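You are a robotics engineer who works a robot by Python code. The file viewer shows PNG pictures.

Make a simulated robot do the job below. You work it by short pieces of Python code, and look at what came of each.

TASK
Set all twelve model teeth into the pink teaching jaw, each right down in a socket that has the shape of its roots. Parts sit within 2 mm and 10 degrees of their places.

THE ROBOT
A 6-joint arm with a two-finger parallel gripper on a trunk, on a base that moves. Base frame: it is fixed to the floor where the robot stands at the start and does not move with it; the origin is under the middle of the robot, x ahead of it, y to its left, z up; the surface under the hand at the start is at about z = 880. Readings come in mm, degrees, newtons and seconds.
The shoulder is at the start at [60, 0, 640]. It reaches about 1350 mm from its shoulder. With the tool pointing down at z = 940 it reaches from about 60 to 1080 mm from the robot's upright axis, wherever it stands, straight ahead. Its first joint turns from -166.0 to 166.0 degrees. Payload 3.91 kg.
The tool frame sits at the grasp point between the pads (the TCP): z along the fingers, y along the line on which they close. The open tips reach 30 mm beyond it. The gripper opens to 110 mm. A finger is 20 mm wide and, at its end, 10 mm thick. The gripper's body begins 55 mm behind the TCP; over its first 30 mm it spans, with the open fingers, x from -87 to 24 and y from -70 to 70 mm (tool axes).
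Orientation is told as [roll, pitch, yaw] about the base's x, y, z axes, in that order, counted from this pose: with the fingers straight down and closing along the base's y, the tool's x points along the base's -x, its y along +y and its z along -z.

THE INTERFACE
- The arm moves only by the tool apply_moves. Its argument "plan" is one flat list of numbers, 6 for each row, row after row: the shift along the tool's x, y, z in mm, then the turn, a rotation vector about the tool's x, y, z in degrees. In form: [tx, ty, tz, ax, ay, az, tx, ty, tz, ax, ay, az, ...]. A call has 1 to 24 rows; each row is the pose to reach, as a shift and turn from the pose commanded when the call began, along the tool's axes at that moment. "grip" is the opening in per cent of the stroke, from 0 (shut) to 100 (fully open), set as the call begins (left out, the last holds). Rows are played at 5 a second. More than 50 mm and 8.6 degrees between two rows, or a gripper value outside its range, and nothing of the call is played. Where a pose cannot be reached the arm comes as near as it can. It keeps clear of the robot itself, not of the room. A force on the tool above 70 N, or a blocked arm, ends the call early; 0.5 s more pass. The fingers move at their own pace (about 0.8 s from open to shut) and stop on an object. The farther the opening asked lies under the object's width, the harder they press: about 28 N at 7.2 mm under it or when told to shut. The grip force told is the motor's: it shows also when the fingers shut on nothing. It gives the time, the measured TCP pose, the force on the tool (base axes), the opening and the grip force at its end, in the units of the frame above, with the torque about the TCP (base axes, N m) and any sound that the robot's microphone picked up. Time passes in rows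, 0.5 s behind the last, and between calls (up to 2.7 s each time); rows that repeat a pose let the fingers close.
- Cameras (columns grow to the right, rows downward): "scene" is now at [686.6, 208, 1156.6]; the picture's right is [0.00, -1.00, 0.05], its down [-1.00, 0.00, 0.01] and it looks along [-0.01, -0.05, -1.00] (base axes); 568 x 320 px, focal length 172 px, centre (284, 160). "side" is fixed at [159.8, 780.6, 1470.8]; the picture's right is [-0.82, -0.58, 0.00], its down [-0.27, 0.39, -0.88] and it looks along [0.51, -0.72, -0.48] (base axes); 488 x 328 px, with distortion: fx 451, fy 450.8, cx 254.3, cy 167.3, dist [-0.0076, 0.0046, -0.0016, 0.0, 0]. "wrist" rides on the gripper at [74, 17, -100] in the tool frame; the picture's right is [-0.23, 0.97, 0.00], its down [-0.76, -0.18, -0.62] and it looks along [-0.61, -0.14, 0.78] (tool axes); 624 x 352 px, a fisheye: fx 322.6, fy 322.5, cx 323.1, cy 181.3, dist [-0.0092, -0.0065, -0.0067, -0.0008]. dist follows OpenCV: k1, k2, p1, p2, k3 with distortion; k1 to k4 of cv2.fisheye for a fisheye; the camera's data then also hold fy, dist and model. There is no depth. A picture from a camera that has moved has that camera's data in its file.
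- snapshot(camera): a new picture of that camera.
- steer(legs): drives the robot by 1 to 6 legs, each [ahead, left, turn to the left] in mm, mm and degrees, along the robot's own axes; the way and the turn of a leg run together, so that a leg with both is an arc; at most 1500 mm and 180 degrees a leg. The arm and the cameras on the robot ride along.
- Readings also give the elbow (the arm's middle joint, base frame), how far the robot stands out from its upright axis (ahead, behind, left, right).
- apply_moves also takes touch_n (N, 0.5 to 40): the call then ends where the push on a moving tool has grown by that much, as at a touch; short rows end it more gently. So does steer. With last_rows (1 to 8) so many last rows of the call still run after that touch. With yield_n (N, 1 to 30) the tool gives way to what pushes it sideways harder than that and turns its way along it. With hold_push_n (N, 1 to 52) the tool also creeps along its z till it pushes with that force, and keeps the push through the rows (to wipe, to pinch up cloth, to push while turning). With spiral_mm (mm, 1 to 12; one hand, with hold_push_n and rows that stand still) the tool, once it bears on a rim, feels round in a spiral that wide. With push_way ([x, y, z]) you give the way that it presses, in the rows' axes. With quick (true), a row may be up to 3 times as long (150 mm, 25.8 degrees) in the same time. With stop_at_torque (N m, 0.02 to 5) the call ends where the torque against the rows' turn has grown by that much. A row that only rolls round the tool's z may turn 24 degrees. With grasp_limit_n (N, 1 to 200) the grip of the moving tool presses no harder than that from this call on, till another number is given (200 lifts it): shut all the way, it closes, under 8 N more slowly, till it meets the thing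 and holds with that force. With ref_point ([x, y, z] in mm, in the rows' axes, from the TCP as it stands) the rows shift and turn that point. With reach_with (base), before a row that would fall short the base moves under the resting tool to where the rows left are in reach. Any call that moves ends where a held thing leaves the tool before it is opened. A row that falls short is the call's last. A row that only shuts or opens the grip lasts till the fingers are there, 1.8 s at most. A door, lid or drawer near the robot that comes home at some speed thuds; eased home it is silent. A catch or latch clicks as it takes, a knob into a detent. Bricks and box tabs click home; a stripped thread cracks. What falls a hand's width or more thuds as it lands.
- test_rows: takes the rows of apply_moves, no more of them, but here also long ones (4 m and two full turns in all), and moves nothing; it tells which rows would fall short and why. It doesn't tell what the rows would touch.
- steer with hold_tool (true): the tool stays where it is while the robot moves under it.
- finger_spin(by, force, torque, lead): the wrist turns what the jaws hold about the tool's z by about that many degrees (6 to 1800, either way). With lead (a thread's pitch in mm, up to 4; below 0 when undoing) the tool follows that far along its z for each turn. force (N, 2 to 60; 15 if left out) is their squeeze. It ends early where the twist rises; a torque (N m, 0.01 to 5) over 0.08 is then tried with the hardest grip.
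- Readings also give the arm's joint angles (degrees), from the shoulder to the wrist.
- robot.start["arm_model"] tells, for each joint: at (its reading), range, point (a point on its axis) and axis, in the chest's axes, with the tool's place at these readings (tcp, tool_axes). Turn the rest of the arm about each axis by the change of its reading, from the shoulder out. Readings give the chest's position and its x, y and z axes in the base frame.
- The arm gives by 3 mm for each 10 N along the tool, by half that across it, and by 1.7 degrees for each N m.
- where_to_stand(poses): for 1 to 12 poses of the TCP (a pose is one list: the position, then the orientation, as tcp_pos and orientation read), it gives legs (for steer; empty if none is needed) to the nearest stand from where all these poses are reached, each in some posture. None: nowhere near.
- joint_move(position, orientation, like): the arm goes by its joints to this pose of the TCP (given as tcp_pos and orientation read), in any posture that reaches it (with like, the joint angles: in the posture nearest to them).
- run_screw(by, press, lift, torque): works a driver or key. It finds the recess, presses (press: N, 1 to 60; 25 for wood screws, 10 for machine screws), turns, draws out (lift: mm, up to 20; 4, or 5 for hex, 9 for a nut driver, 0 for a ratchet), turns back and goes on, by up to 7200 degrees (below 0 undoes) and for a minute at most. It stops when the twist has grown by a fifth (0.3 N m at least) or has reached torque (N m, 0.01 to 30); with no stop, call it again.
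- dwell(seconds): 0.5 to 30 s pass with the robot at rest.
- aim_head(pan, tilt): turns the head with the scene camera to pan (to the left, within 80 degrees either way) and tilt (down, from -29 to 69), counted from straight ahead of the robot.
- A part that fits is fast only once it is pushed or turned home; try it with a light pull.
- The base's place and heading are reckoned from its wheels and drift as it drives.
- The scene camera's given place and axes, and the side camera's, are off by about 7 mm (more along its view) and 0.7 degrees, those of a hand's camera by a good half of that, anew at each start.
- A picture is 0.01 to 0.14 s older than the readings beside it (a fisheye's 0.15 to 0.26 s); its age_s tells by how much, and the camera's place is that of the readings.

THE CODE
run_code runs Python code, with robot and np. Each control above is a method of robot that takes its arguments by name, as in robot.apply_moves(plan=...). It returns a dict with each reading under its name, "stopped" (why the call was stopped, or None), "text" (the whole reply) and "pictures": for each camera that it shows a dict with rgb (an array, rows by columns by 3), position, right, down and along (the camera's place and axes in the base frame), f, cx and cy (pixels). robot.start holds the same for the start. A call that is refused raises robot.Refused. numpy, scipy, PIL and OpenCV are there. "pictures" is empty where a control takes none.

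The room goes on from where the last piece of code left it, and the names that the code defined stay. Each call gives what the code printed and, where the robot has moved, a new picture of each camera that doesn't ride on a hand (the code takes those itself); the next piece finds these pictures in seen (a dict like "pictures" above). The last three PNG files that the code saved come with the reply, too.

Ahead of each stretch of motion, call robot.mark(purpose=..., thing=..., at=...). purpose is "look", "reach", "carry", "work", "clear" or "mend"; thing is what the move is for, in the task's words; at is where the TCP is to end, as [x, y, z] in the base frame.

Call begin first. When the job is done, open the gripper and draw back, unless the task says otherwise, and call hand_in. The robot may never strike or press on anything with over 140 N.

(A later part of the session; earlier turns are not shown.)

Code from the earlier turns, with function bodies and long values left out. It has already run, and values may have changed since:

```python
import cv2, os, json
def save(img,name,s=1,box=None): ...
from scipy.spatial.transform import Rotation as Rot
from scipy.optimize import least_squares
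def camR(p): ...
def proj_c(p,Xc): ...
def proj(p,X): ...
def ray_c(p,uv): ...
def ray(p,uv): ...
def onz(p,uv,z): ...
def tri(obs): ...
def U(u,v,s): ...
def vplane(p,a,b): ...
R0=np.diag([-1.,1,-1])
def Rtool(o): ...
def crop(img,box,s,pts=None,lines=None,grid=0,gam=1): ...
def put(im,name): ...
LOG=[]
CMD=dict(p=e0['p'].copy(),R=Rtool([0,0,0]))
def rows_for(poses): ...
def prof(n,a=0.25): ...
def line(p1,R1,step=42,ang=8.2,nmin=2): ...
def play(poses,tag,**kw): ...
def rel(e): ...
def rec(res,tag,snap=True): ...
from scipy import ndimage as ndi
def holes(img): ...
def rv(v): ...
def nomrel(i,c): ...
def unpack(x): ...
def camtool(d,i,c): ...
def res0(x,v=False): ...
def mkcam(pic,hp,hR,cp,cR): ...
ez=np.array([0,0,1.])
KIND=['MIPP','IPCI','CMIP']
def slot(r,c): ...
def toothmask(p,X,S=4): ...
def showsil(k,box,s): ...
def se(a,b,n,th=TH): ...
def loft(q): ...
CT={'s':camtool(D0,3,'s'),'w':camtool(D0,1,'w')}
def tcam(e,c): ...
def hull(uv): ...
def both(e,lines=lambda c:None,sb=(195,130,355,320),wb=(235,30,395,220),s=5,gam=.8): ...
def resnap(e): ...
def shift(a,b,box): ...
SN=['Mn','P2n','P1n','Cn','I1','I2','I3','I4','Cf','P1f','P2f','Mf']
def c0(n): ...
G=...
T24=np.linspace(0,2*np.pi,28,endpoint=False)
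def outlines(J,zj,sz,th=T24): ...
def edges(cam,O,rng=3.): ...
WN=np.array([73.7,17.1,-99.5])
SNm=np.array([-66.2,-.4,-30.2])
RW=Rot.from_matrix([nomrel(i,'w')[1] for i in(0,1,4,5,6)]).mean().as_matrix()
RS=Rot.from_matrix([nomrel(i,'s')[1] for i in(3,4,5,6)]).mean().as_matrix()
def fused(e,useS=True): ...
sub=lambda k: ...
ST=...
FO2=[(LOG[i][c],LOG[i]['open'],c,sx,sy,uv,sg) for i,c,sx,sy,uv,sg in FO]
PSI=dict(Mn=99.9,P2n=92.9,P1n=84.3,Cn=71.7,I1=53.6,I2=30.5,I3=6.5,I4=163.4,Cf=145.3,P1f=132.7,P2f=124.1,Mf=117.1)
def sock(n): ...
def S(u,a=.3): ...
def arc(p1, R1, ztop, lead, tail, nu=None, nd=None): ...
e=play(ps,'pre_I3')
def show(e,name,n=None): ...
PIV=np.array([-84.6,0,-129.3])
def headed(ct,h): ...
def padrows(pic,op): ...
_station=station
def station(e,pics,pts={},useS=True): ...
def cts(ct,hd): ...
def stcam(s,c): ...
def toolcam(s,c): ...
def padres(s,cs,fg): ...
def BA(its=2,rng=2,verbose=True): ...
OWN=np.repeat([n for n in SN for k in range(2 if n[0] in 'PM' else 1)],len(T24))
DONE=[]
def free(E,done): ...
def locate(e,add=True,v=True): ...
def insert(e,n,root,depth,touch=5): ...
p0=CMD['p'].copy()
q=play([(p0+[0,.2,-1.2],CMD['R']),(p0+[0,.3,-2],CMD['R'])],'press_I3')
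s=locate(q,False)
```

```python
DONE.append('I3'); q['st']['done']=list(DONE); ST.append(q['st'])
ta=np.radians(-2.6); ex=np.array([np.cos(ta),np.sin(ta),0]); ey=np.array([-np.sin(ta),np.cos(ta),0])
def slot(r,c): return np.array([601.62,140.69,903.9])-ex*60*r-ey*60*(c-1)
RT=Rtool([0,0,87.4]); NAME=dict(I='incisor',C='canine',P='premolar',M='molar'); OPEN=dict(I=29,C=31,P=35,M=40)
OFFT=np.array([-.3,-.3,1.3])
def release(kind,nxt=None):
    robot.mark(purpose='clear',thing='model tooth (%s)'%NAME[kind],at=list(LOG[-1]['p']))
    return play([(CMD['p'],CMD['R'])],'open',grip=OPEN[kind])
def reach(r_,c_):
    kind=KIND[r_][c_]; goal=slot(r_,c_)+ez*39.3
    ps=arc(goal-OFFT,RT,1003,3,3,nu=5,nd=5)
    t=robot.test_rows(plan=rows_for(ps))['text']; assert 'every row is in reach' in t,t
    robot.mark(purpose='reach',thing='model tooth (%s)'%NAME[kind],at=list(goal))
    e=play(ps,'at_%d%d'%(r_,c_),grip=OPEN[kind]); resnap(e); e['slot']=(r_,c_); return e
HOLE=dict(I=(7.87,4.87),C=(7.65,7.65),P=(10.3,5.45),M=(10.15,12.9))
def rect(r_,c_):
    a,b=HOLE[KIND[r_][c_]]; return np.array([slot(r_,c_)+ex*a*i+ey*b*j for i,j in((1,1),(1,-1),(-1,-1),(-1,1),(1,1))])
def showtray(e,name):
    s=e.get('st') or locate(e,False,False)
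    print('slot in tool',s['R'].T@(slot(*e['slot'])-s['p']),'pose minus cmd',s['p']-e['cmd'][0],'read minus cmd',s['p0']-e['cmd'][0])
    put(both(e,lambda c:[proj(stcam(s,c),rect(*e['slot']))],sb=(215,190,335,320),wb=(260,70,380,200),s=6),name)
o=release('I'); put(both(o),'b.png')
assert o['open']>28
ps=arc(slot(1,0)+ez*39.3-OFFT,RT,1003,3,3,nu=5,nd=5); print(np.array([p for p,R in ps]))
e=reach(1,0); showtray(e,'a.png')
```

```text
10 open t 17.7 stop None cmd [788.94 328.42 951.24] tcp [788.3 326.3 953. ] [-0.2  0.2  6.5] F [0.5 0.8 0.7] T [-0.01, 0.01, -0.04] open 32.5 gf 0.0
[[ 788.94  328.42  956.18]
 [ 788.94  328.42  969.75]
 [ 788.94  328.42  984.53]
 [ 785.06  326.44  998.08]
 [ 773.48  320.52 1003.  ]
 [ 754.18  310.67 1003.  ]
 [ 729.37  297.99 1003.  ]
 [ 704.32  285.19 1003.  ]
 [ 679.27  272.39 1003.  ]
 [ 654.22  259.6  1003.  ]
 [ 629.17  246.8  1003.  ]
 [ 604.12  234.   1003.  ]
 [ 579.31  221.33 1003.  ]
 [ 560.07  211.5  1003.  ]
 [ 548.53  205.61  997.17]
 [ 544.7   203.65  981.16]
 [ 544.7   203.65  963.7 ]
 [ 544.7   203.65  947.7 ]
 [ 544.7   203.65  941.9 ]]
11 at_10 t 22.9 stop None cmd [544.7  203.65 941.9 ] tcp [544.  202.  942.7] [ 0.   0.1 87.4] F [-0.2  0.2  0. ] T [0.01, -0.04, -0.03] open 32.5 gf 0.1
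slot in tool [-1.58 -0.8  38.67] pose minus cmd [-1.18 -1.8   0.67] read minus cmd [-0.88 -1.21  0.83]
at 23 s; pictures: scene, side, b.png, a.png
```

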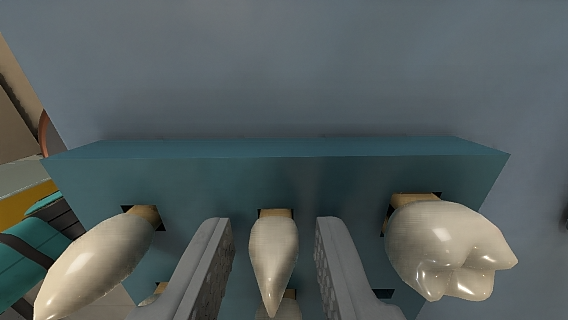

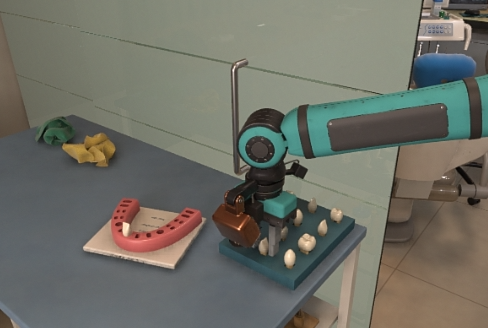

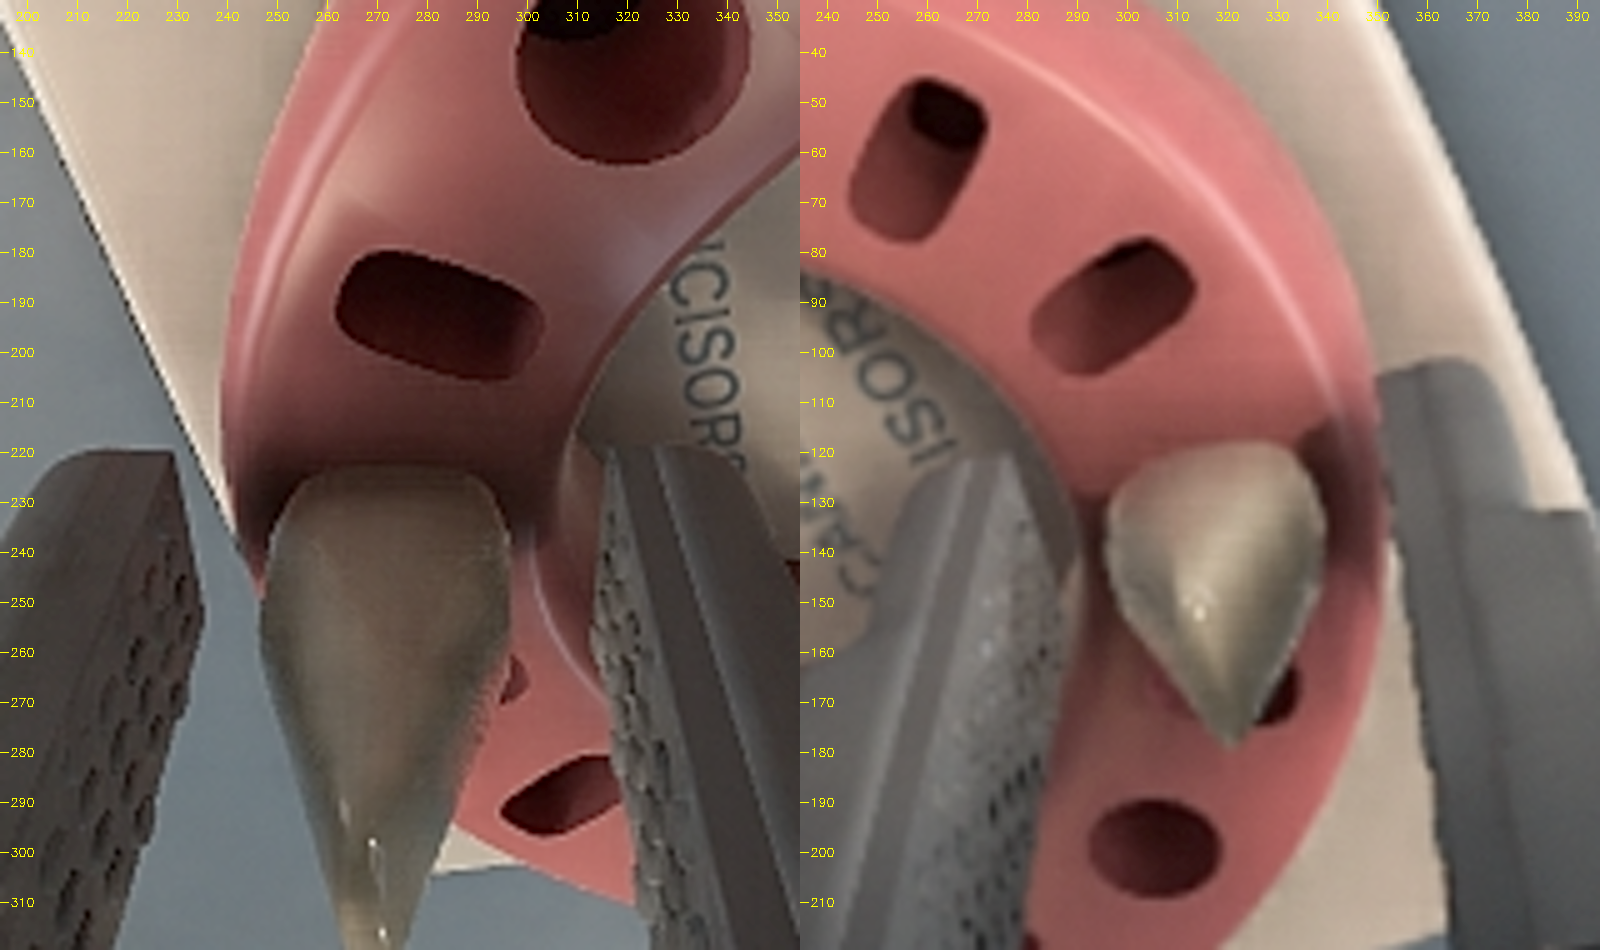

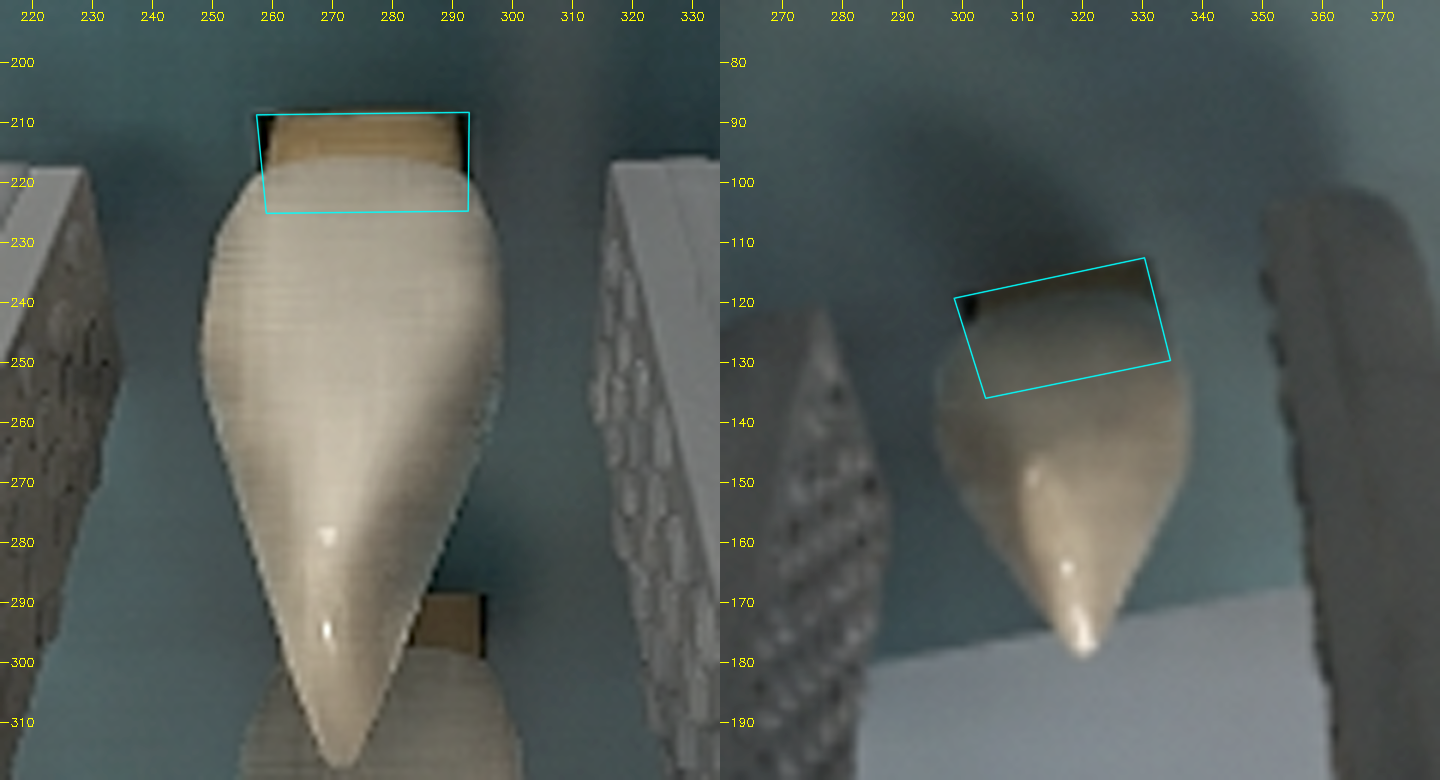

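```python
OFFT=np.array([-1.1,-1.6,.8]); OFFJ=np.array([-1.0,-.4,.9])
def rootmask(e,c,box,S=4):
    x0,y0,x1,y1=box; f=cv2.resize(e[c]['rgb'][y0:y1,x0:x1].astype(np.float32),None,fx=S,fy=S,interpolation=cv2.INTER_LINEAR)
    R_,G_,B_=f[...,0],f[...,1],f[...,2]
    m=((G_-B_)>.33*(R_-B_))&((R_-B_)>.3*R_)&(R_>G_)&(G_>25)
    m=ndi.binary_opening(m,iterations=4); l,n=ndi.label(m)
    sz=ndi.sum(m,l,range(1,n+1)); m=np.isin(l,1+np.nonzero(sz>.35*sz.max())[0])
    yy,xx=np.nonzero(m); return np.c_[(xx+.5)/S-.5+x0,(yy+.5)/S-.5+y0]
def roottip(e,z=59):
    s=e['st']; out={}; pts={}
    for c,box,sg in(('s',(240,160,310,215),-1),('w',(288,68,345,118),1)):
        uv=rootmask(e,c,box); X=onz(toolcam(s,c),uv,z); xe=np.sort(sg*X[:,0])[-8]; k=sg*X[:,0]>xe-1.5
        out[c]=np.array([sg*xe,(X[k,1].min()+X[k,1].max())/2]); pts[c]=uv
    e['rootpts']=pts; print('root tip edges',out)
    return np.r_[(out['s']+out['w'])/2,z]
def show(e,name):
    s=e['st']; O=outlines(G['J'],G['zj'],G['sz']); own=OWN[::len(T24)]
    put(both(e,lambda c:[proj(stcam(s,c),np.r_[o,o[:1]]) for o,n in zip(O,own) if n==e.get('sock')]+([hull(e['rootpts'][c])] if 'rootpts' in e else []),sb=(205,150,345,320),wb=(247,40,387,210)),name)
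def carry(e,n,tipxy=None):
    kind=KIND[e['slot'][0]][e['slot'][1]]; assert kind==n[0]
    s=e['st']; t=s['R'].T@(slot(*e['slot'])-s['p'])
    g=play([(CMD['p'],CMD['R'])],'grip',grip=0)
    assert 13<g['open']<34 and g['res']['grip_force']>15
    tip=np.r_[t[:2] if tipxy is None else tipxy,t[2]+20]; R1=Rtool([0,0,PSI[n]])
    ps=arc(sock(n)+ez*5-R1@tip-OFFJ,R1,1021,2,3,nu=5,nd=4)
    tx=robot.test_rows(plan=rows_for(ps))['text']; assert 'every row is in reach' in tx,tx
    robot.mark(purpose='carry',thing='model tooth (%s)'%NAME[kind],at=list(sock(n)+ez*33))
    q=play(ps,'pre_'+n); resnap(q); q['sock']=n; q['base']=t[2]-6.4
    s=locate(q); q['tip']=roottip(q,tip[2]); print('tip',q['tip'],'socket in tool',s['R'].T@(sock(n)-s['p'])); show(q,'a.png'); return q
q=carry(e,'I4')
```

```text
12 grip t 23.5 stop None cmd [544.7  203.65 941.9 ] tcp [543.7 201.9 942.6] [ 0.   0.1 87.4] F [ 0.4 -0.6  0.2] T [0.02, 0.0, 0.0] open 16.6 gf 27.8
13 pre_I4 t 27.5 stop None cmd [810.92 324.46 984.47] tcp [811.  324.3 985.8] [  0.    0.  163.4] F [ 0.  -0.1 -0.1] T [0.02, 0.01, 0.0] open 16.6 gf 28.5
s 169 0.21 | w 320 0.13 | seen pose [810.65 324.01 987.79] [ -0.47  -0.12 163.29] minus read [ 0.37 -0.11  1.88] minus cmd [-0.27 -0.45  3.32] head [0.14 0.19]
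root tip edges {'s': array([-3.57, -1.26]), 'w': array([-1.13, -1.5 ])}
tip [-2.35 -1.38 58.67] socket in tool [-2.15 -0.1  66.1 ]
at 28 s; pictures: scene, side, a.png
```

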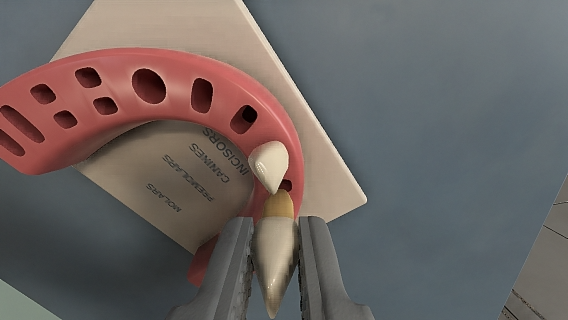

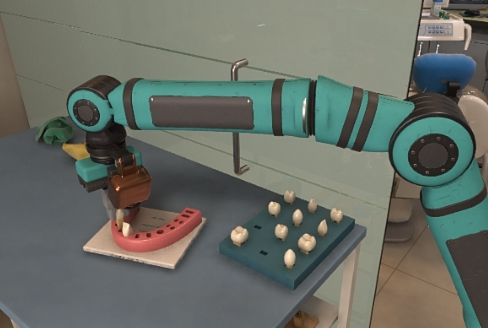

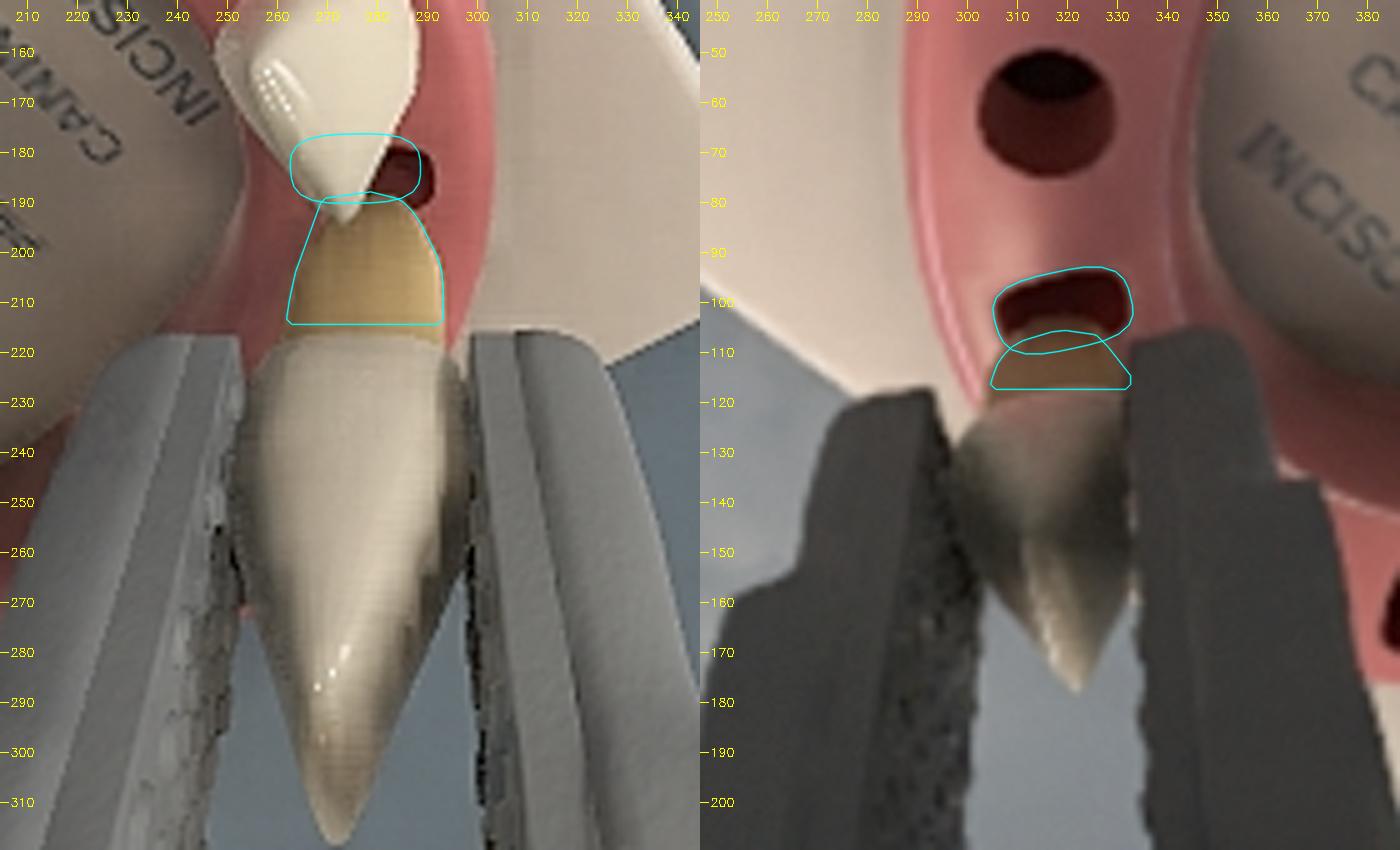

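```python
ST.pop()
def score(cam,O):
    img=cam.setdefault('blur',cv2.GaussianBlur(cam['rgb'][...,0].astype(np.float32),(0,0),.8)); H,W=img.shape
    Xc=(O.reshape(-1,3)-cam['position'])@camR(cam); uv=proj_c(cam,Xc).reshape(O.shape[0],-1,2)
    n=uv-uv.mean(1,keepdims=True); n/=np.linalg.norm(n,axis=-1,keepdims=True); uv=uv.reshape(-1,2); n=n.reshape(-1,2)
    ok=(Xc[:,2]>10)&(uv[:,0]>10)&(uv[:,0]<W-11)&(uv[:,1]>10)&(uv[:,1]<H-11); uv=uv[ok]; n=n[ok]
    if len(uv)<40: return None
    f=cam['rgb'].astype(float); red=((f[...,0]>1.6*f[...,1])&(f[...,0]>60)).astype(np.float32)
    best=(-1,0,0)
    for du in np.arange(-7,7.1,1):
        for dv in np.arange(-7,7.1,1):
            a=uv+[du,dv]+1.5*n; b=uv+[du,dv]-1.5*n
            sc=((ndi.map_coordinates(img,a.T[::-1],order=1)-ndi.map_coordinates(img,b.T[::-1],order=1))*ndi.map_coordinates(red,a.T[::-1],order=0)).mean()
            if sc>best[0]: best=(sc,du,dv)
    return best if best[0]>10 else None
def locate(e,add=True,v=True):
    s=station(e,dict(s=e['s'],w=e['w'])); O=outlines(G['J'],G['zj'],G['sz']); Of=O.reshape(-1,3); s['done']=list(DONE)
    own=OWN[::len(T24)]
    for rng in(0,3,2.5,1.5):
        E={}
        for c in ('sw' if rng else ''):
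            cam=stcam(s,c)
            if rng==3:
                Ofree=O[~np.isin(own,DONE+['-'])]; b=score(cam,Ofree) if len(Ofree) else None
                if b: cam['cx']+=b[1]; cam['cy']+=b[2]
            E[c]=free(edges(cam,O,rng),DONE)
        def f(x,v=False):
            p=s['p']+x[:3]; R=s['R']@rv(x[3:6]); h=s['hd']['s']+x[6:]; cc=dict(w=CT['w'],s=headed(CT['s'],h))
            r=[(p-s['p0'])/.8,Rot.from_matrix(s['R0'].T@R).as_rotvec(degrees=True)/[.15,.15,.4],h/.3,padres(s,cc['s'],G['fg'])]
            for c,(idx,q,n) in E.items():
                if len(idx)==0: continue
                d=((proj_c(e[c],((Of[idx]-p)@R-cc[c][0])@cc[c][1])-q)*n).sum(1)+G['eb'][int(c=='w')]; k=1. if rng==3 else .4
                r.append(np.sign(d)*k*np.sqrt(np.log1p((d/k)**2))/.4 if rng<3 else d/(1+d*d)**.25/.4)
                if v: print(c,len(idx),np.percentile(np.abs(d),[50,90]),end=' | ')
            return np.concatenate(r)
        so=least_squares(f,np.zeros(8))
        if rng==1.5 and v: f(so.x,True)
        s['p']=s['p']+so.x[:3]; s['R']=s['R']@rv(so.x[3:6]); s['hd']['s']=s['hd']['s']+so.x[6:]
    if v: print('seen pose',s['p'],Rot.from_matrix(s['R']@R0).as_euler('xyz',degrees=True),'minus read',s['p']-s['p0'],'minus cmd',s['p']-e['cmd'][0],'head',s['hd']['s'])
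    if add: ST.append(s)
    e['st']=s; return s
s=locate(q); BA()
q['tip']=roottip(q,58.7); print('tip',q['tip'],'socket in tool',s['R'].T@(sock('I4')-s['p'])); show(q,'a.png')
print(tri([(toolcam(s,'s'),(280.3,188.8)),(toolcam(s,'w'),(318.8,103))]))
O=outlines(G['J'],G['zj'],G['sz']); c=stcam(s,'s')
put(crop(c['rgb'],(0,30,320,230),5,lines=[proj(c,np.r_[o,o[:1]]) for o in O]),'b.png')
```

```text
s 170 [0.23 1.06] | w 320 [0.14 0.33] | seen pose [810.66 324.14 987.35] [ -0.34  -0.22 163.31] minus read [0.38 0.03 1.44] minus cmd [-0.27 -0.32  2.88] head [0.19 0.18]
start a 487 0.09 | start w 336 0.13 | aim2 a 280 0.09 | aim2 s 54 0.11 | aim2 w 143 0.11 | lift1 s 47 0.1 | lift1 w 146 0.11 | pre_I3 s 332 0.1 | pre_I3 w 264 0.11 | press_I3 s 175 0.12 | press_I3 w 247 0.1 | pre_I4 s 194 0.11 | pre_I4 w 320 0.12 | 
start [ 578.08  212.85 1125.25] [ 0.72 -0.14 -0.11] [-0.08  0.08 -0.02] {'s': array([-0., -0.]), 'a': array([-0.14, -0.13])}
aim2 [ 598.92  142.38 1005.88] [-0.21 -0.54  0.06] [ 0.18 -0.05 88.63] {'s': array([0.12, 0.02]), 'a': array([-0.02, -0.05])}
lift1 [ 602.2   139.93 1000.82] [0.04 0.44 0.06] [-0.1   0.25 87.69] {'s': array([0.13, 0.03]), 'a': array([0., 0.])}
pre_I3 [786.68 328.15 985.3 ] [-0.18 -0.17 -0.34] [-0.07  0.34  6.47] {'s': array([-0.12,  0.14]), 'a': array([-0., -0.])}
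press_I3 [788.02 327.37 954.38] [-0.01  0.47 -0.06] [-0.    0.35  6.47] {'s': array([-0.16,  0.15]), 'a': array([0., 0.])}
pre_I4 [809.91 324.05 986.31] [-0.37 -0.06  0.4 ] [ -0.29  -0.2  163.36] {'s': array([ 0.21, -0.1 ]), 'a': array([ 0., -0.])}
{'zj': np.float64(921.6071552985366), 'sz': array([ 7.79,  4.84,  3.13,  7.59,  4.03,  5.4 ,  3.13,  6.18, 10.12,  4.67,  3.12,  8.2 ]), 'pts': {'A': array([635.64, 229.14]), 'B': array([456.17, 237.21]), 'C': array([624.77, -10.11]), 'h1': array([594.03, 146.03]), 'h2': array([609.74, 145.23]), 'h3': array([609.21, 135.41]), 'h4': array([593.39, 136.36])}, 'zt': np.float64(903.5098340543406), 'fg': array([ 9.74, 30.06,  0.85]), 'eb': array([-0.31, -0.43])}
{'Mn': array([737.85, 206.65,   9.91]), 'P2n': array([734.47, 236.6 ,   2.51]), 'P1n': array([735.02, 260.75,  -5.8 ]), 'Cn': array([740.12, 285.04, -18.  ]), 'I1': array([750.88, 305.96, -36.9 ]), 'I2': array([766.9 , 320.38, -59.92]), 'I3': array([787.21, 327.06, -83.44]), 'I4': array([ 808.44,  325.03, -106.84]), 'Cf': array([ 829.42,  314.7 , -122.  ]), 'P1f': array([ 847.89,  298.26, -137.41]), 'P2f': array([ 862.8 ,  279.29, -145.87]), 'Mf': array([ 878.05,  253.25, -153.2 ])}
{'s': array([-57.56,  -4.65, -20.99]), 'w': array([  71.9 ,   19.33, -100.34]), 'a': array([-103.93,  -10.7 ,  -19.69])}
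root tip edges {'s': array([-3.17, -0.09]), 'w': array([-1.04, -1.62])}
tip [-2.11 -0.86 58.7 ] socket in tool [-1.46 -0.2  64.71]
(array([-0.83, -0.91, 61.94]), [array([-1.5, -0.2]), array([-1.6,  0.2])])
at 28 s; pictures: a.png, b.png
```

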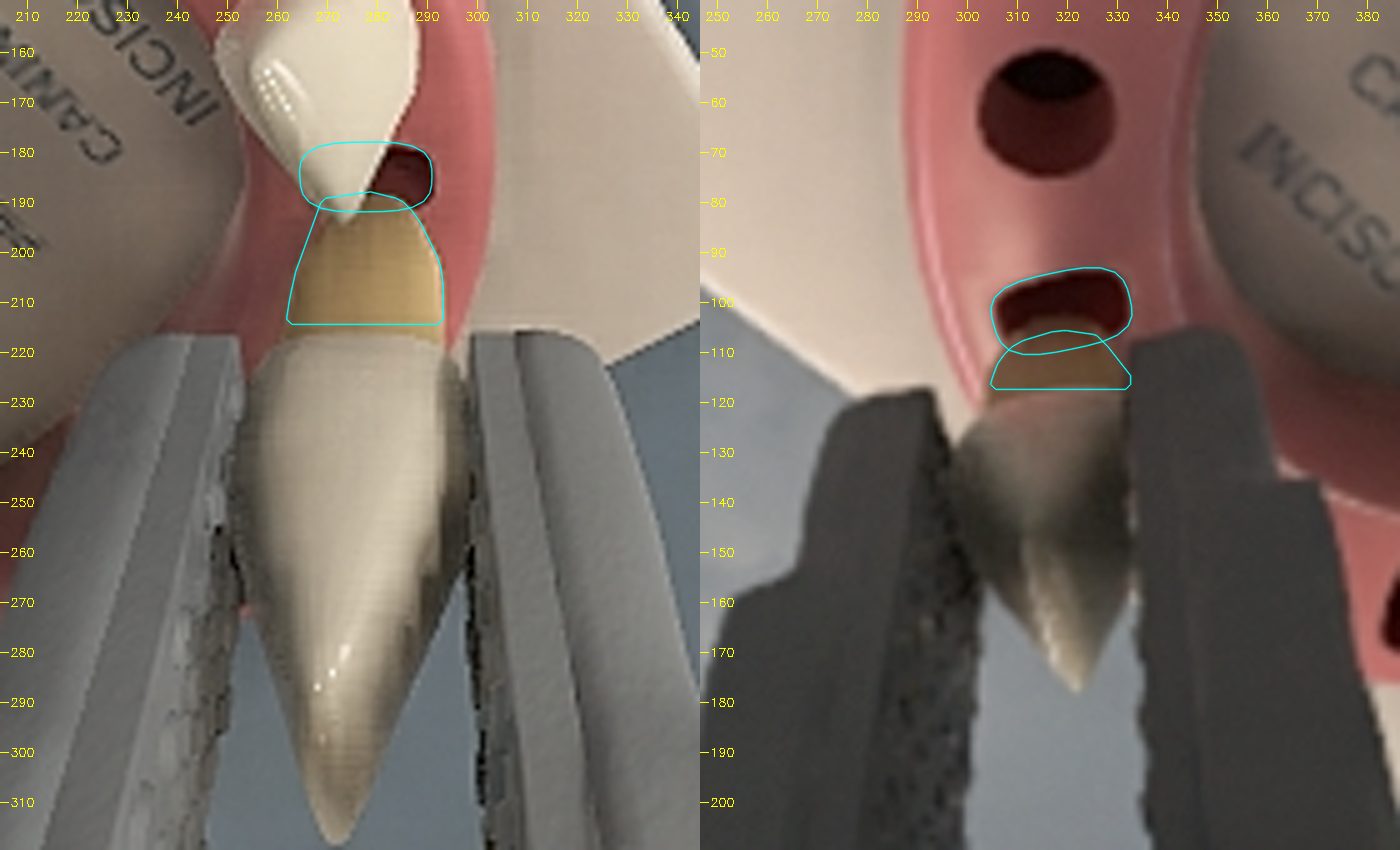

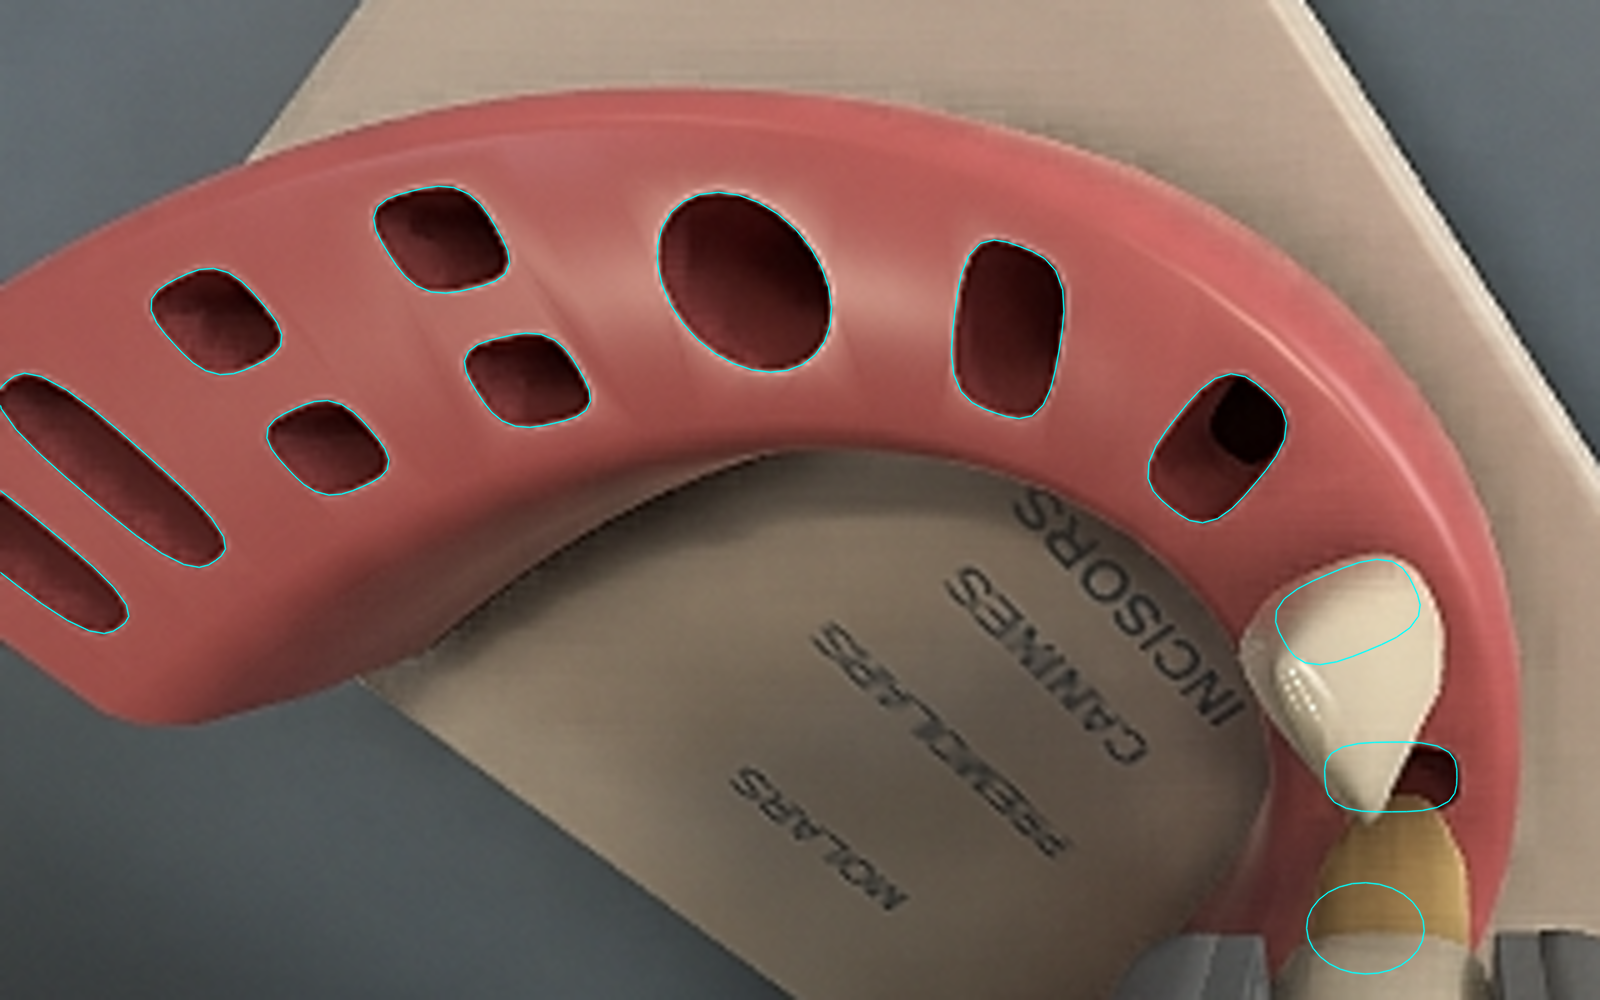

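```python
def ecc(a,b,box):
    x0,y0,x1,y1=box
    def gm(i):
        g=cv2.GaussianBlur(np.log(i[...,1].astype(np.float32)+10),(0,0),.8); return np.hypot(cv2.Sobel(g,-1,1,0),cv2.Sobel(g,-1,0,1))
    A=cv2.resize(gm(a)[y0:y1,x0:x1],None,fx=8,fy=8,interpolation=cv2.INTER_CUBIC); B=cv2.resize(gm(b)[y0-4:y1+4,x0-4:x1+4],None,fx=8,fy=8,interpolation=cv2.INTER_CUBIC)
    m=cv2.matchTemplate(B,A,cv2.TM_CCOEFF_NORMED); _,v,_,l=cv2.minMaxLoc(m); return np.array([l[0]/8-4,l[1]/8-4])
for i in (0,3,4,5,6,7,8,9,11,12,13):
    print(i,LOG[i]['tag'],[ecc(LOG[3]['w']['rgb'],LOG[i]['w']['rgb'],b) for b in((106,273,127,294),(399,241,428,268),(500,218,530,246))],{k:LOG[i]['s'][k] for k in('f','cx','cy')})
put(np.vstack([np.hstack([crop(LOG[i]['s']['rgb'],(160,205,380,320),4,grid=10,gam=.7) for i in pr]) for pr in((6,7),(12,13))]),'a.png')
put(np.vstack([np.hstack([crop(k['s']['rgb'],(235,208,310,230),10,grid=5,gam=.7),crop(k['w']['rgb'],(280,100,355,122),10,grid=5,gam=.7)]) for k in [LOG[i] for i in(6,7,12,13)]]),'b.png')
```

```text
0 start [array([ 0.12, -0.12]), array([0.12, 0.12]), array([0.25, 0.12])] {'f': 171.6, 'cx': 284.0, 'cy': 160.0}
3 aim2 [array([0., 0.]), array([0., 0.]), array([0., 0.])] {'f': 171.6, 'cx': 284.0, 'cy': 160.0}
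4 at1 [array([0.12, 0.  ]), array([-0.12,  0.  ]), array([0., 0.])] {'f': 171.6, 'cx': 284.0, 'cy': 160.0}
5 grip1 [array([ 0.12, -0.12]), array([-0.12,  0.  ]), array([0., 0.])] {'f': 171.6, 'cx': 284.0, 'cy': 160.0}
6 lift1 [array([0., 0.]), array([0., 0.]), array([0., 0.])] {'f': 171.6, 'cx': 284.0, 'cy': 160.0}
7 pre_I3 [array([0.38, 0.  ]), array([0.  , 0.12]), array([0.25, 0.12])] {'f': 171.6, 'cx': 284.0, 'cy': 160.0}
8 in_I3 [array([0.38, 0.  ]), array([0.  , 0.12]), array([0.25, 0.12])] {'f': 171.6, 'cx': 284.0, 'cy': 160.0}
9 press_I3 [array([0.38, 0.  ]), array([0.  , 0.12]), array([0.25, 0.12])] {'f': 171.6, 'cx': 284.0, 'cy': 160.0}
11 at_10 [array([ 0.12, -0.12]), array([0., 0.]), array([-0.12,  0.  ])] {'f': 171.6, 'cx': 284.0, 'cy': 160.0}
12 grip [array([ 0.12, -0.12]), array([0., 0.]), array([-0.12,  0.  ])] {'f': 171.6, 'cx': 284.0, 'cy': 160.0}
13 pre_I4 [array([-0.38, -0.25]), array([-0.12,  0.  ]), array([0.12, 0.12])] {'f': 171.6, 'cx': 284.0, 'cy': 160.0}
at 28 s; pictures: a.png, b.png
```

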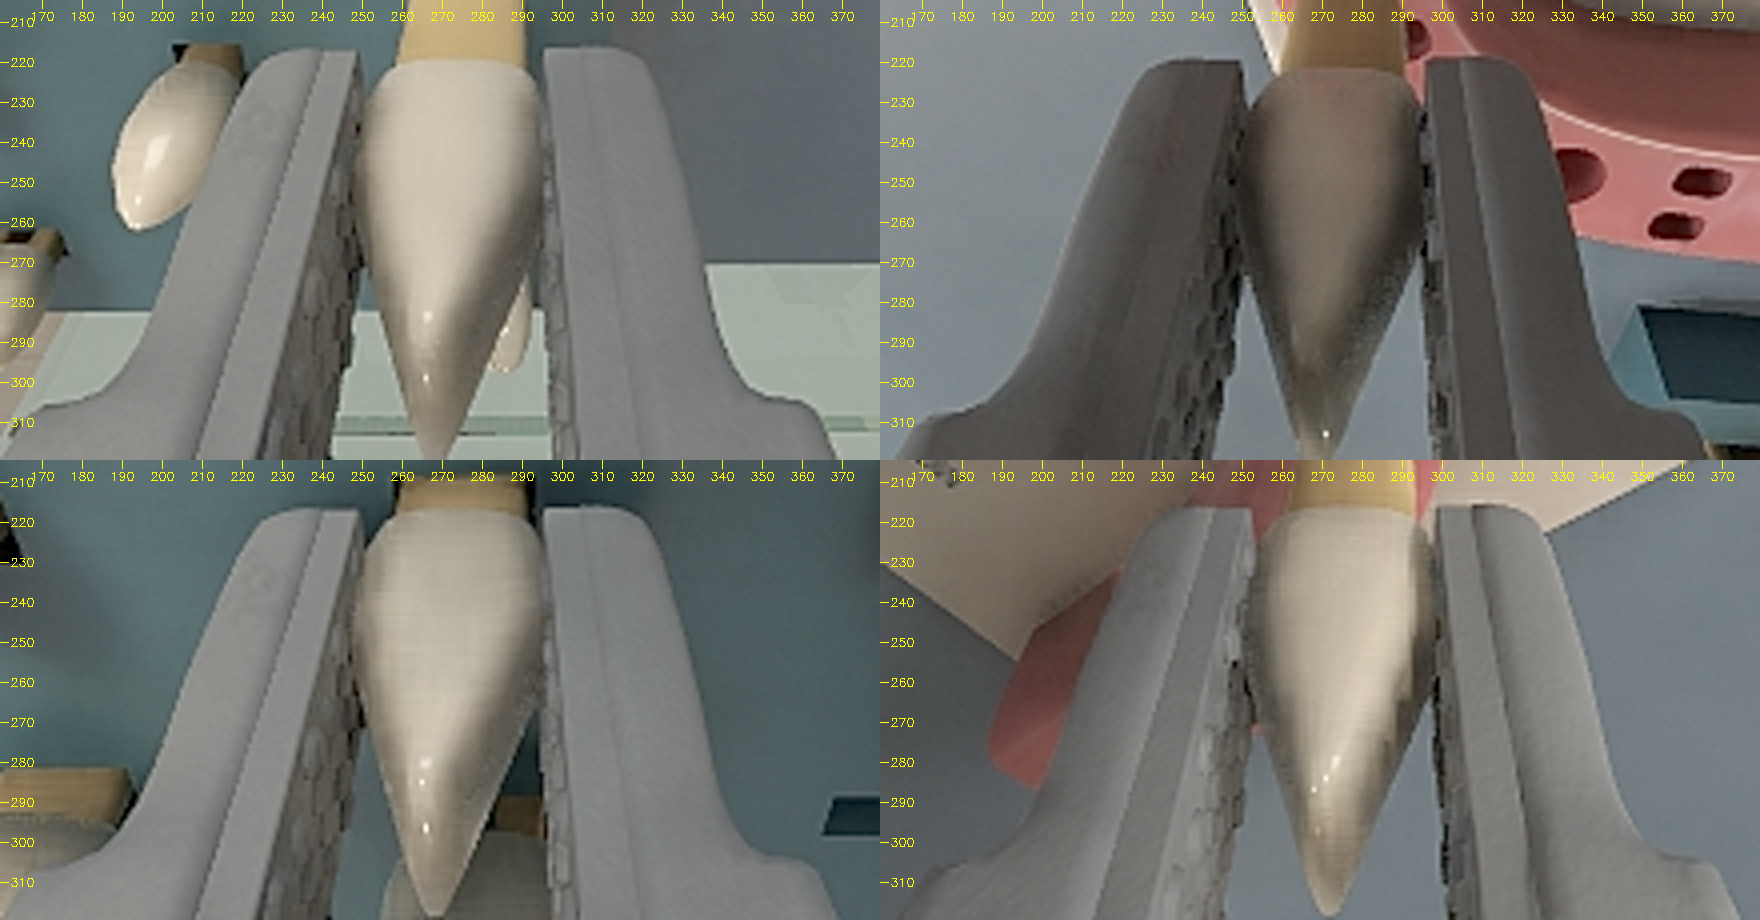

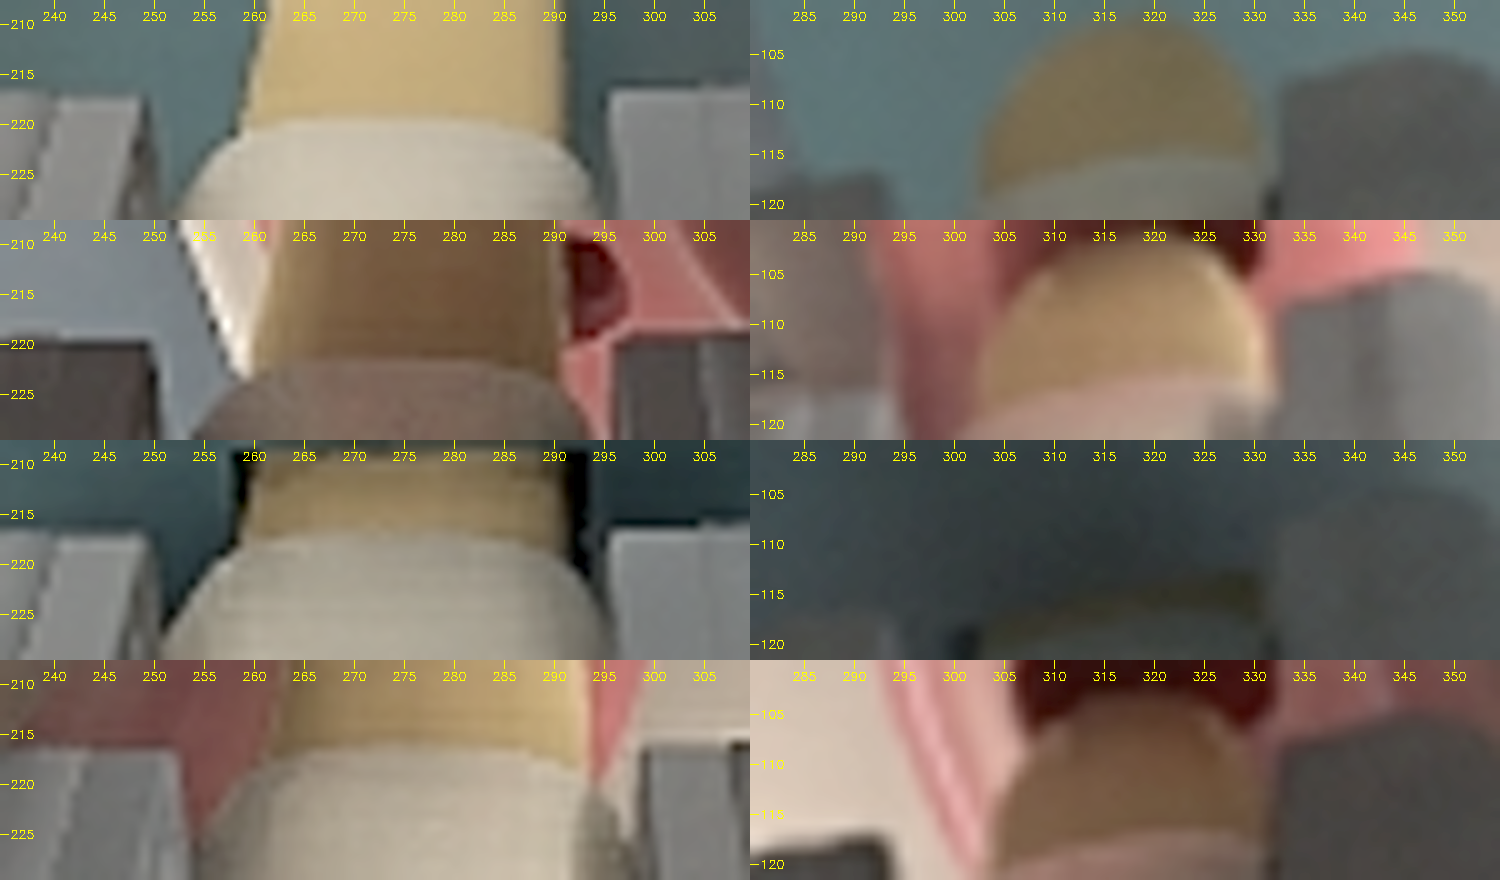

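```python
def headed(ct,h): return ct[0]+np.r_[h,0],ct[1]
G['dW']=np.zeros(2)
for s_ in ST: s_['hd']={c:np.zeros(2) for c in 'sa'}
PADC={2:272.15,3:272.75,5:275.45}
def BA(its=2,rng=2.5,verbose=True):
    pn=list(G['pts'])
    for it in range(its):
        E=[(i,c,s.get('E',{}).get(c) or free(edges(stcam(s,c),outlines(G['J'],G['zj'],G['sz']),rng if it==0 else 1.5),s.get('done',[]))) for i,s in enumerate(ST) for c in s['pics']]
        def un(x):
            ct={c:(CT[c][0]+x[6*k:6*k+3],CT[c][1]@rv(x[6*k+3:6*k+6])) for k,c in enumerate('wsa')}
            g=dict(J=G['J']+x[18:54].reshape(12,3),zj=G['zj']+x[54],sz=G['sz']+x[55:67],zt=G['zt']+x[67],fg=G['fg']+x[68:71],pts={n:G['pts'][n]+x[75+2*k:77+2*k] for k,n in enumerate(pn)},eb=G['eb']+x[71:73],dW=G['dW']+x[73:75])
            y=x[75+2*len(pn):].reshape(-1,6); st=[]
            for q,s in zip(y,ST):
                h=(s['R'].T@np.r_[g['dW'],0])[:2]; st.append((s['p']+q[:3],s['R']@rv(q[3:6]),dict(s=h,a=h)))
            return ct,g,st
        pa,Ra=nomrel(1,'s')
        def f(x,v=False):
            ct,g,st=un(x); O=outlines(g['J'],g['zj'],g['sz']).reshape(-1,3); C=[cts(ct,h) for p,R,h in st]
            r=[(ct['w'][0]-WN)/3.5,Rot.from_matrix(RW.T@ct['w'][1]).as_rotvec(degrees=True)/.4,(g['fg']-[9.7,30,0])/.5,x[[18+3*3+2,18+8*3+2]],g['eb']/.3,g['dW']/3]
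            r+=[(Ra.T@(ct['a'][0]-pa)-RS.T@(ct['s'][0]-SNm))/1.,(Rot.from_matrix(Ra.T@ct['a'][1]).as_rotvec(degrees=True)-Rot.from_matrix(RS.T@ct['s'][1]).as_rotvec(degrees=True))/.15]
            for i,(s,(p,R,h),cc) in enumerate(zip(ST,st,C)):
                r+=[(p-s['p0'])/.5,Rot.from_matrix(s['R0'].T@R).as_rotvec(degrees=True)/.1,padres(s,cc['s'],g['fg'])]
                if i in PADC: r.append([(proj_c(s['pics']['s'],(np.array([-g['fg'][0],0,g['fg'][1]])-cc['s'][0])@cc['s'][1])[0,0]-PADC[i])/.3])
                for c,ob in s['pts'].items():
                    X=np.array([np.r_[g['pts'][n],g['zt']] for n in ob]); r.append((proj_c(s['pics'][c],((X-p)@R-cc[c][0])@cc[c][1])-np.array(list(ob.values()))).ravel()/.25)
            for i,c,(idx,q,n) in E:
                if len(idx)==0: continue
                p,R,h=st[i]; d=((proj_c(ST[i]['pics'][c],((O[idx]-p)@R-C[i][c][0])@C[i][c][1])-q)*n).sum(1)+g['eb'][int(c=='w')]
                r.append(d/np.sqrt(1+(d/.5)**2)**.5/.4)
                if v: print(ST[i]['tag'],c,len(idx),round(float(np.median(np.abs(d))),2),end=' | ')
            for pic,op,c,sx,sy,uv,sg in FO2:
                X=np.array([sx*g['fg'][0],sy*(op/2+g['fg'][2]),g['fg'][1]]); r.append((proj_c(pic,(X-C[1][c][0])@C[1][c][1])[0]-uv)/sg)
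            return np.concatenate(r)
        so=least_squares(f,np.zeros(75+2*len(pn)+6*len(ST)),max_nfev=8)
        if it==its-1 and verbose: f(so.x,True); print()
        ct,g,st=un(so.x); CT.update(ct); G.update(g)
        for s,q in zip(ST,st): s['p'],s['R'],s['hd']=q
    if verbose:
        for s in ST: print(s['tag'],s['p'],s['p']-s['p0'],Rot.from_matrix(s['R']@R0).as_euler('xyz',degrees=True),np.array(padres(s,cts(CT,s['hd'])['s'],G['fg']))/4)
        print({k:v for k,v in G.items() if k!='J'}); print({n:j for n,j in zip(SN,G['J'])}); print({c:CT[c][0] for c in CT})
BA(3,3)
def locate(e,add=True,v=True):
    s=station(e,dict(s=e['s'],w=e['w'])); O=outlines(G['J'],G['zj'],G['sz']); Of=O.reshape(-1,3); s['done']=list(DONE)
    own=OWN[::len(T24)]; h=(s['R'].T@np.r_[G['dW'],0])[:2]; s['hd']=dict(s=h,a=h); cc=cts(CT,s['hd'])
    for rng in(3,2.5,1.5):
        E={}
        for c in 'sw':
            cam=stcam(s,c)
            if rng==3:
                Ofree=O[~np.isin(own,DONE+['-'])]; b=score(cam,Ofree) if len(Ofree) else None
                if b: cam['cx']+=b[1]; cam['cy']+=b[2]
            E[c]=free(edges(cam,O,rng),DONE)
        def f(x,v=False):
            p=s['p']+x[:3]; R=s['R']@rv(x[3:6])
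            r=[(p-s['p0'])/.8,Rot.from_matrix(s['R0'].T@R).as_rotvec(degrees=True)/[.1,.1,.3]]
            for c,(idx,q,n) in E.items():
                if len(idx)<12: continue
                d=((proj_c(e[c],((Of[idx]-p)@R-cc[c][0])@cc[c][1])-q)*n).sum(1)+G['eb'][int(c=='w')]
                r.append(np.sign(d)*np.sqrt(np.log1p((d/.4)**2)) if rng<3 else d/(1+d*d)**.25/.4)
                if v: print(c,len(idx),np.percentile(np.abs(d),[50,90]),end=' | ')
            return np.concatenate(r)
        so=least_squares(f,np.zeros(6))
        if rng==1.5 and v: f(so.x,True)
        s['p']=s['p']+so.x[:3]; s['R']=s['R']@rv(so.x[3:6])
    if v: print('seen pose',s['p'],Rot.from_matrix(s['R']@R0).as_euler('xyz',degrees=True),'minus read',s['p']-s['p0'],'minus cmd',s['p']-e['cmd'][0],'pads',np.array(padres(s,cc['s'],G['fg']))/4)
    if add: ST.append(s)
    e['st']=s; return s
s=locate(q,False); print('socket in tool',s['R'].T@(sock('I4')-s['p']))
print(tri([(toolcam(s,'s'),(280.3,188.8)),(toolcam(s,'w'),(318.8,103))]))
```

```text
start a 487 0.09 | start w 336 0.14 | aim2 a 280 0.09 | aim2 s 54 0.12 | aim2 w 143 0.11 | lift1 s 47 0.09 | lift1 w 146 0.11 | pre_I3 s 331 0.1 | pre_I3 w 264 0.11 | press_I3 s 173 0.11 | press_I3 w 247 0.09 | pre_I4 s 197 0.1 | pre_I4 w 320 0.11 | 
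start [ 577.63  212.7  1125.31] [ 0.27 -0.29 -0.05] [-0.05  0.05 -0.03] []
aim2 [ 599.03  142.62 1005.81] [-0.11 -0.31 -0.  ] [ 0.12  0.06 88.59] [-0.1   0.01]
lift1 [ 602.42  139.95 1000.86] [0.26 0.46 0.1 ] [-0.1   0.3  87.69] [ 0.11 -0.15]
pre_I3 [786.63 327.93 985.35] [-0.23 -0.38 -0.3 ] [-0.16  0.27  6.49] [ 0.01 -0.21]
press_I3 [788.02 327.13 954.33] [-0.01  0.22 -0.12] [-0.11  0.25  6.51] [ 0.05 -0.21]
pre_I4 [810.09 324.4  986.27] [-0.19  0.29  0.37] [ -0.12  -0.13 163.39] [0.23 0.25]
{'zj': np.float64(921.8184325485184), 'sz': array([ 7.79,  4.84,  3.13,  7.59,  4.03,  5.4 ,  3.14,  6.18, 10.11,  4.67,  3.13,  8.2 ]), 'pts': {'A': array([635.81, 229.14]), 'B': array([456.48, 237.26]), 'C': array([624.84, -10.34]), 'h1': array([594.18, 146.08]), 'h2': array([609.9 , 145.27]), 'h3': array([609.36, 135.46]), 'h4': array([593.54, 136.41])}, 'zt': np.float64(903.5844495503504), 'fg': array([ 9.66, 30.04,  0.87]), 'eb': array([-0.31, -0.43]), 'dW': array([ 0.59, -0.53])}
{'Mn': array([737.91, 206.56,   9.87]), 'P2n': array([734.52, 236.52,   2.56]), 'P1n': array([735.07, 260.69,  -5.78]), 'Cn': array([740.16, 284.99, -18.01]), 'I1': array([750.92, 305.88, -36.83]), 'I2': array([766.92, 320.28, -59.72]), 'I3': array([787.27, 327.02, -83.44]), 'I4': array([ 808.55,  325.01, -106.56]), 'Cf': array([ 829.57,  314.67, -121.98]), 'P1f': array([ 848.06,  298.23, -137.55]), 'P2f': array([ 863.  ,  279.24, -145.86]), 'Mf': array([ 878.23,  253.18, -153.23])}
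{'s': array([-57.59,  -4.29, -21.16]), 'w': array([  71.96,   19.62, -100.4 ]), 'a': array([-104.18,   -9.81,  -20.08])}
s 197 [0.09 0.25] | w 320 [0.11 0.32] | seen pose [810.08 324.4  986.29] [ -0.13  -0.11 163.39] minus read [-0.2   0.29  0.38] minus cmd [-0.85 -0.06  1.82] pads [0.41 0.15]
socket in tool [-1.5  -0.   64.48]
(array([-0.95, -0.61, 61.95]), [array([-1.3, -0.2]), array([-1.3,  0.2])])
at 28 s; pictures: none, as the robot has not moved
```

```python
def seat(q,root):
    n=q['sock']; k=insert(q,n,list(root[:2])+[45],q['base']-1.8,touch=6); resnap(k); k['sock']=n
    s=locate(k,False); k['gum']=s['R'].T@(sock(n)-s['p']); print('socket in tool',k['gum'],'crown base expected',q['base']); show(k,'b.png'); return k
k=seat(q,[-1.1,-.2])
```

```text
correction [-0.47 -0.02  0.  ] down 34.00132060189674
14 in_I4 t 29.9 stop None cmd [810.46 324.44 950.47] tcp [810.6 322.8 955.5] [ -0.1   0.  163.4] F [-0.5  0.4  3.7] T [-0.02, 0.03, 0.02] open 16.6 gf 28.0
["joints allow a turn about the tool's z of: [310.0, -30.0]"]
sunk by 31.06146248638936
s 40 [0.78 1.38] | w 303 [0.09 0.26] | seen pose [809.1  324.45 954.27] [ -0.36   0.23 163.32] minus read [-1.08  1.33 -0.58] minus cmd [-1.36  0.01  3.8 ] pads [-0.05]
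socket in tool [-0.81 -0.17 32.45] crown base expected 32.27205603425443
at 30 s; pictures: scene, side, b.png
```

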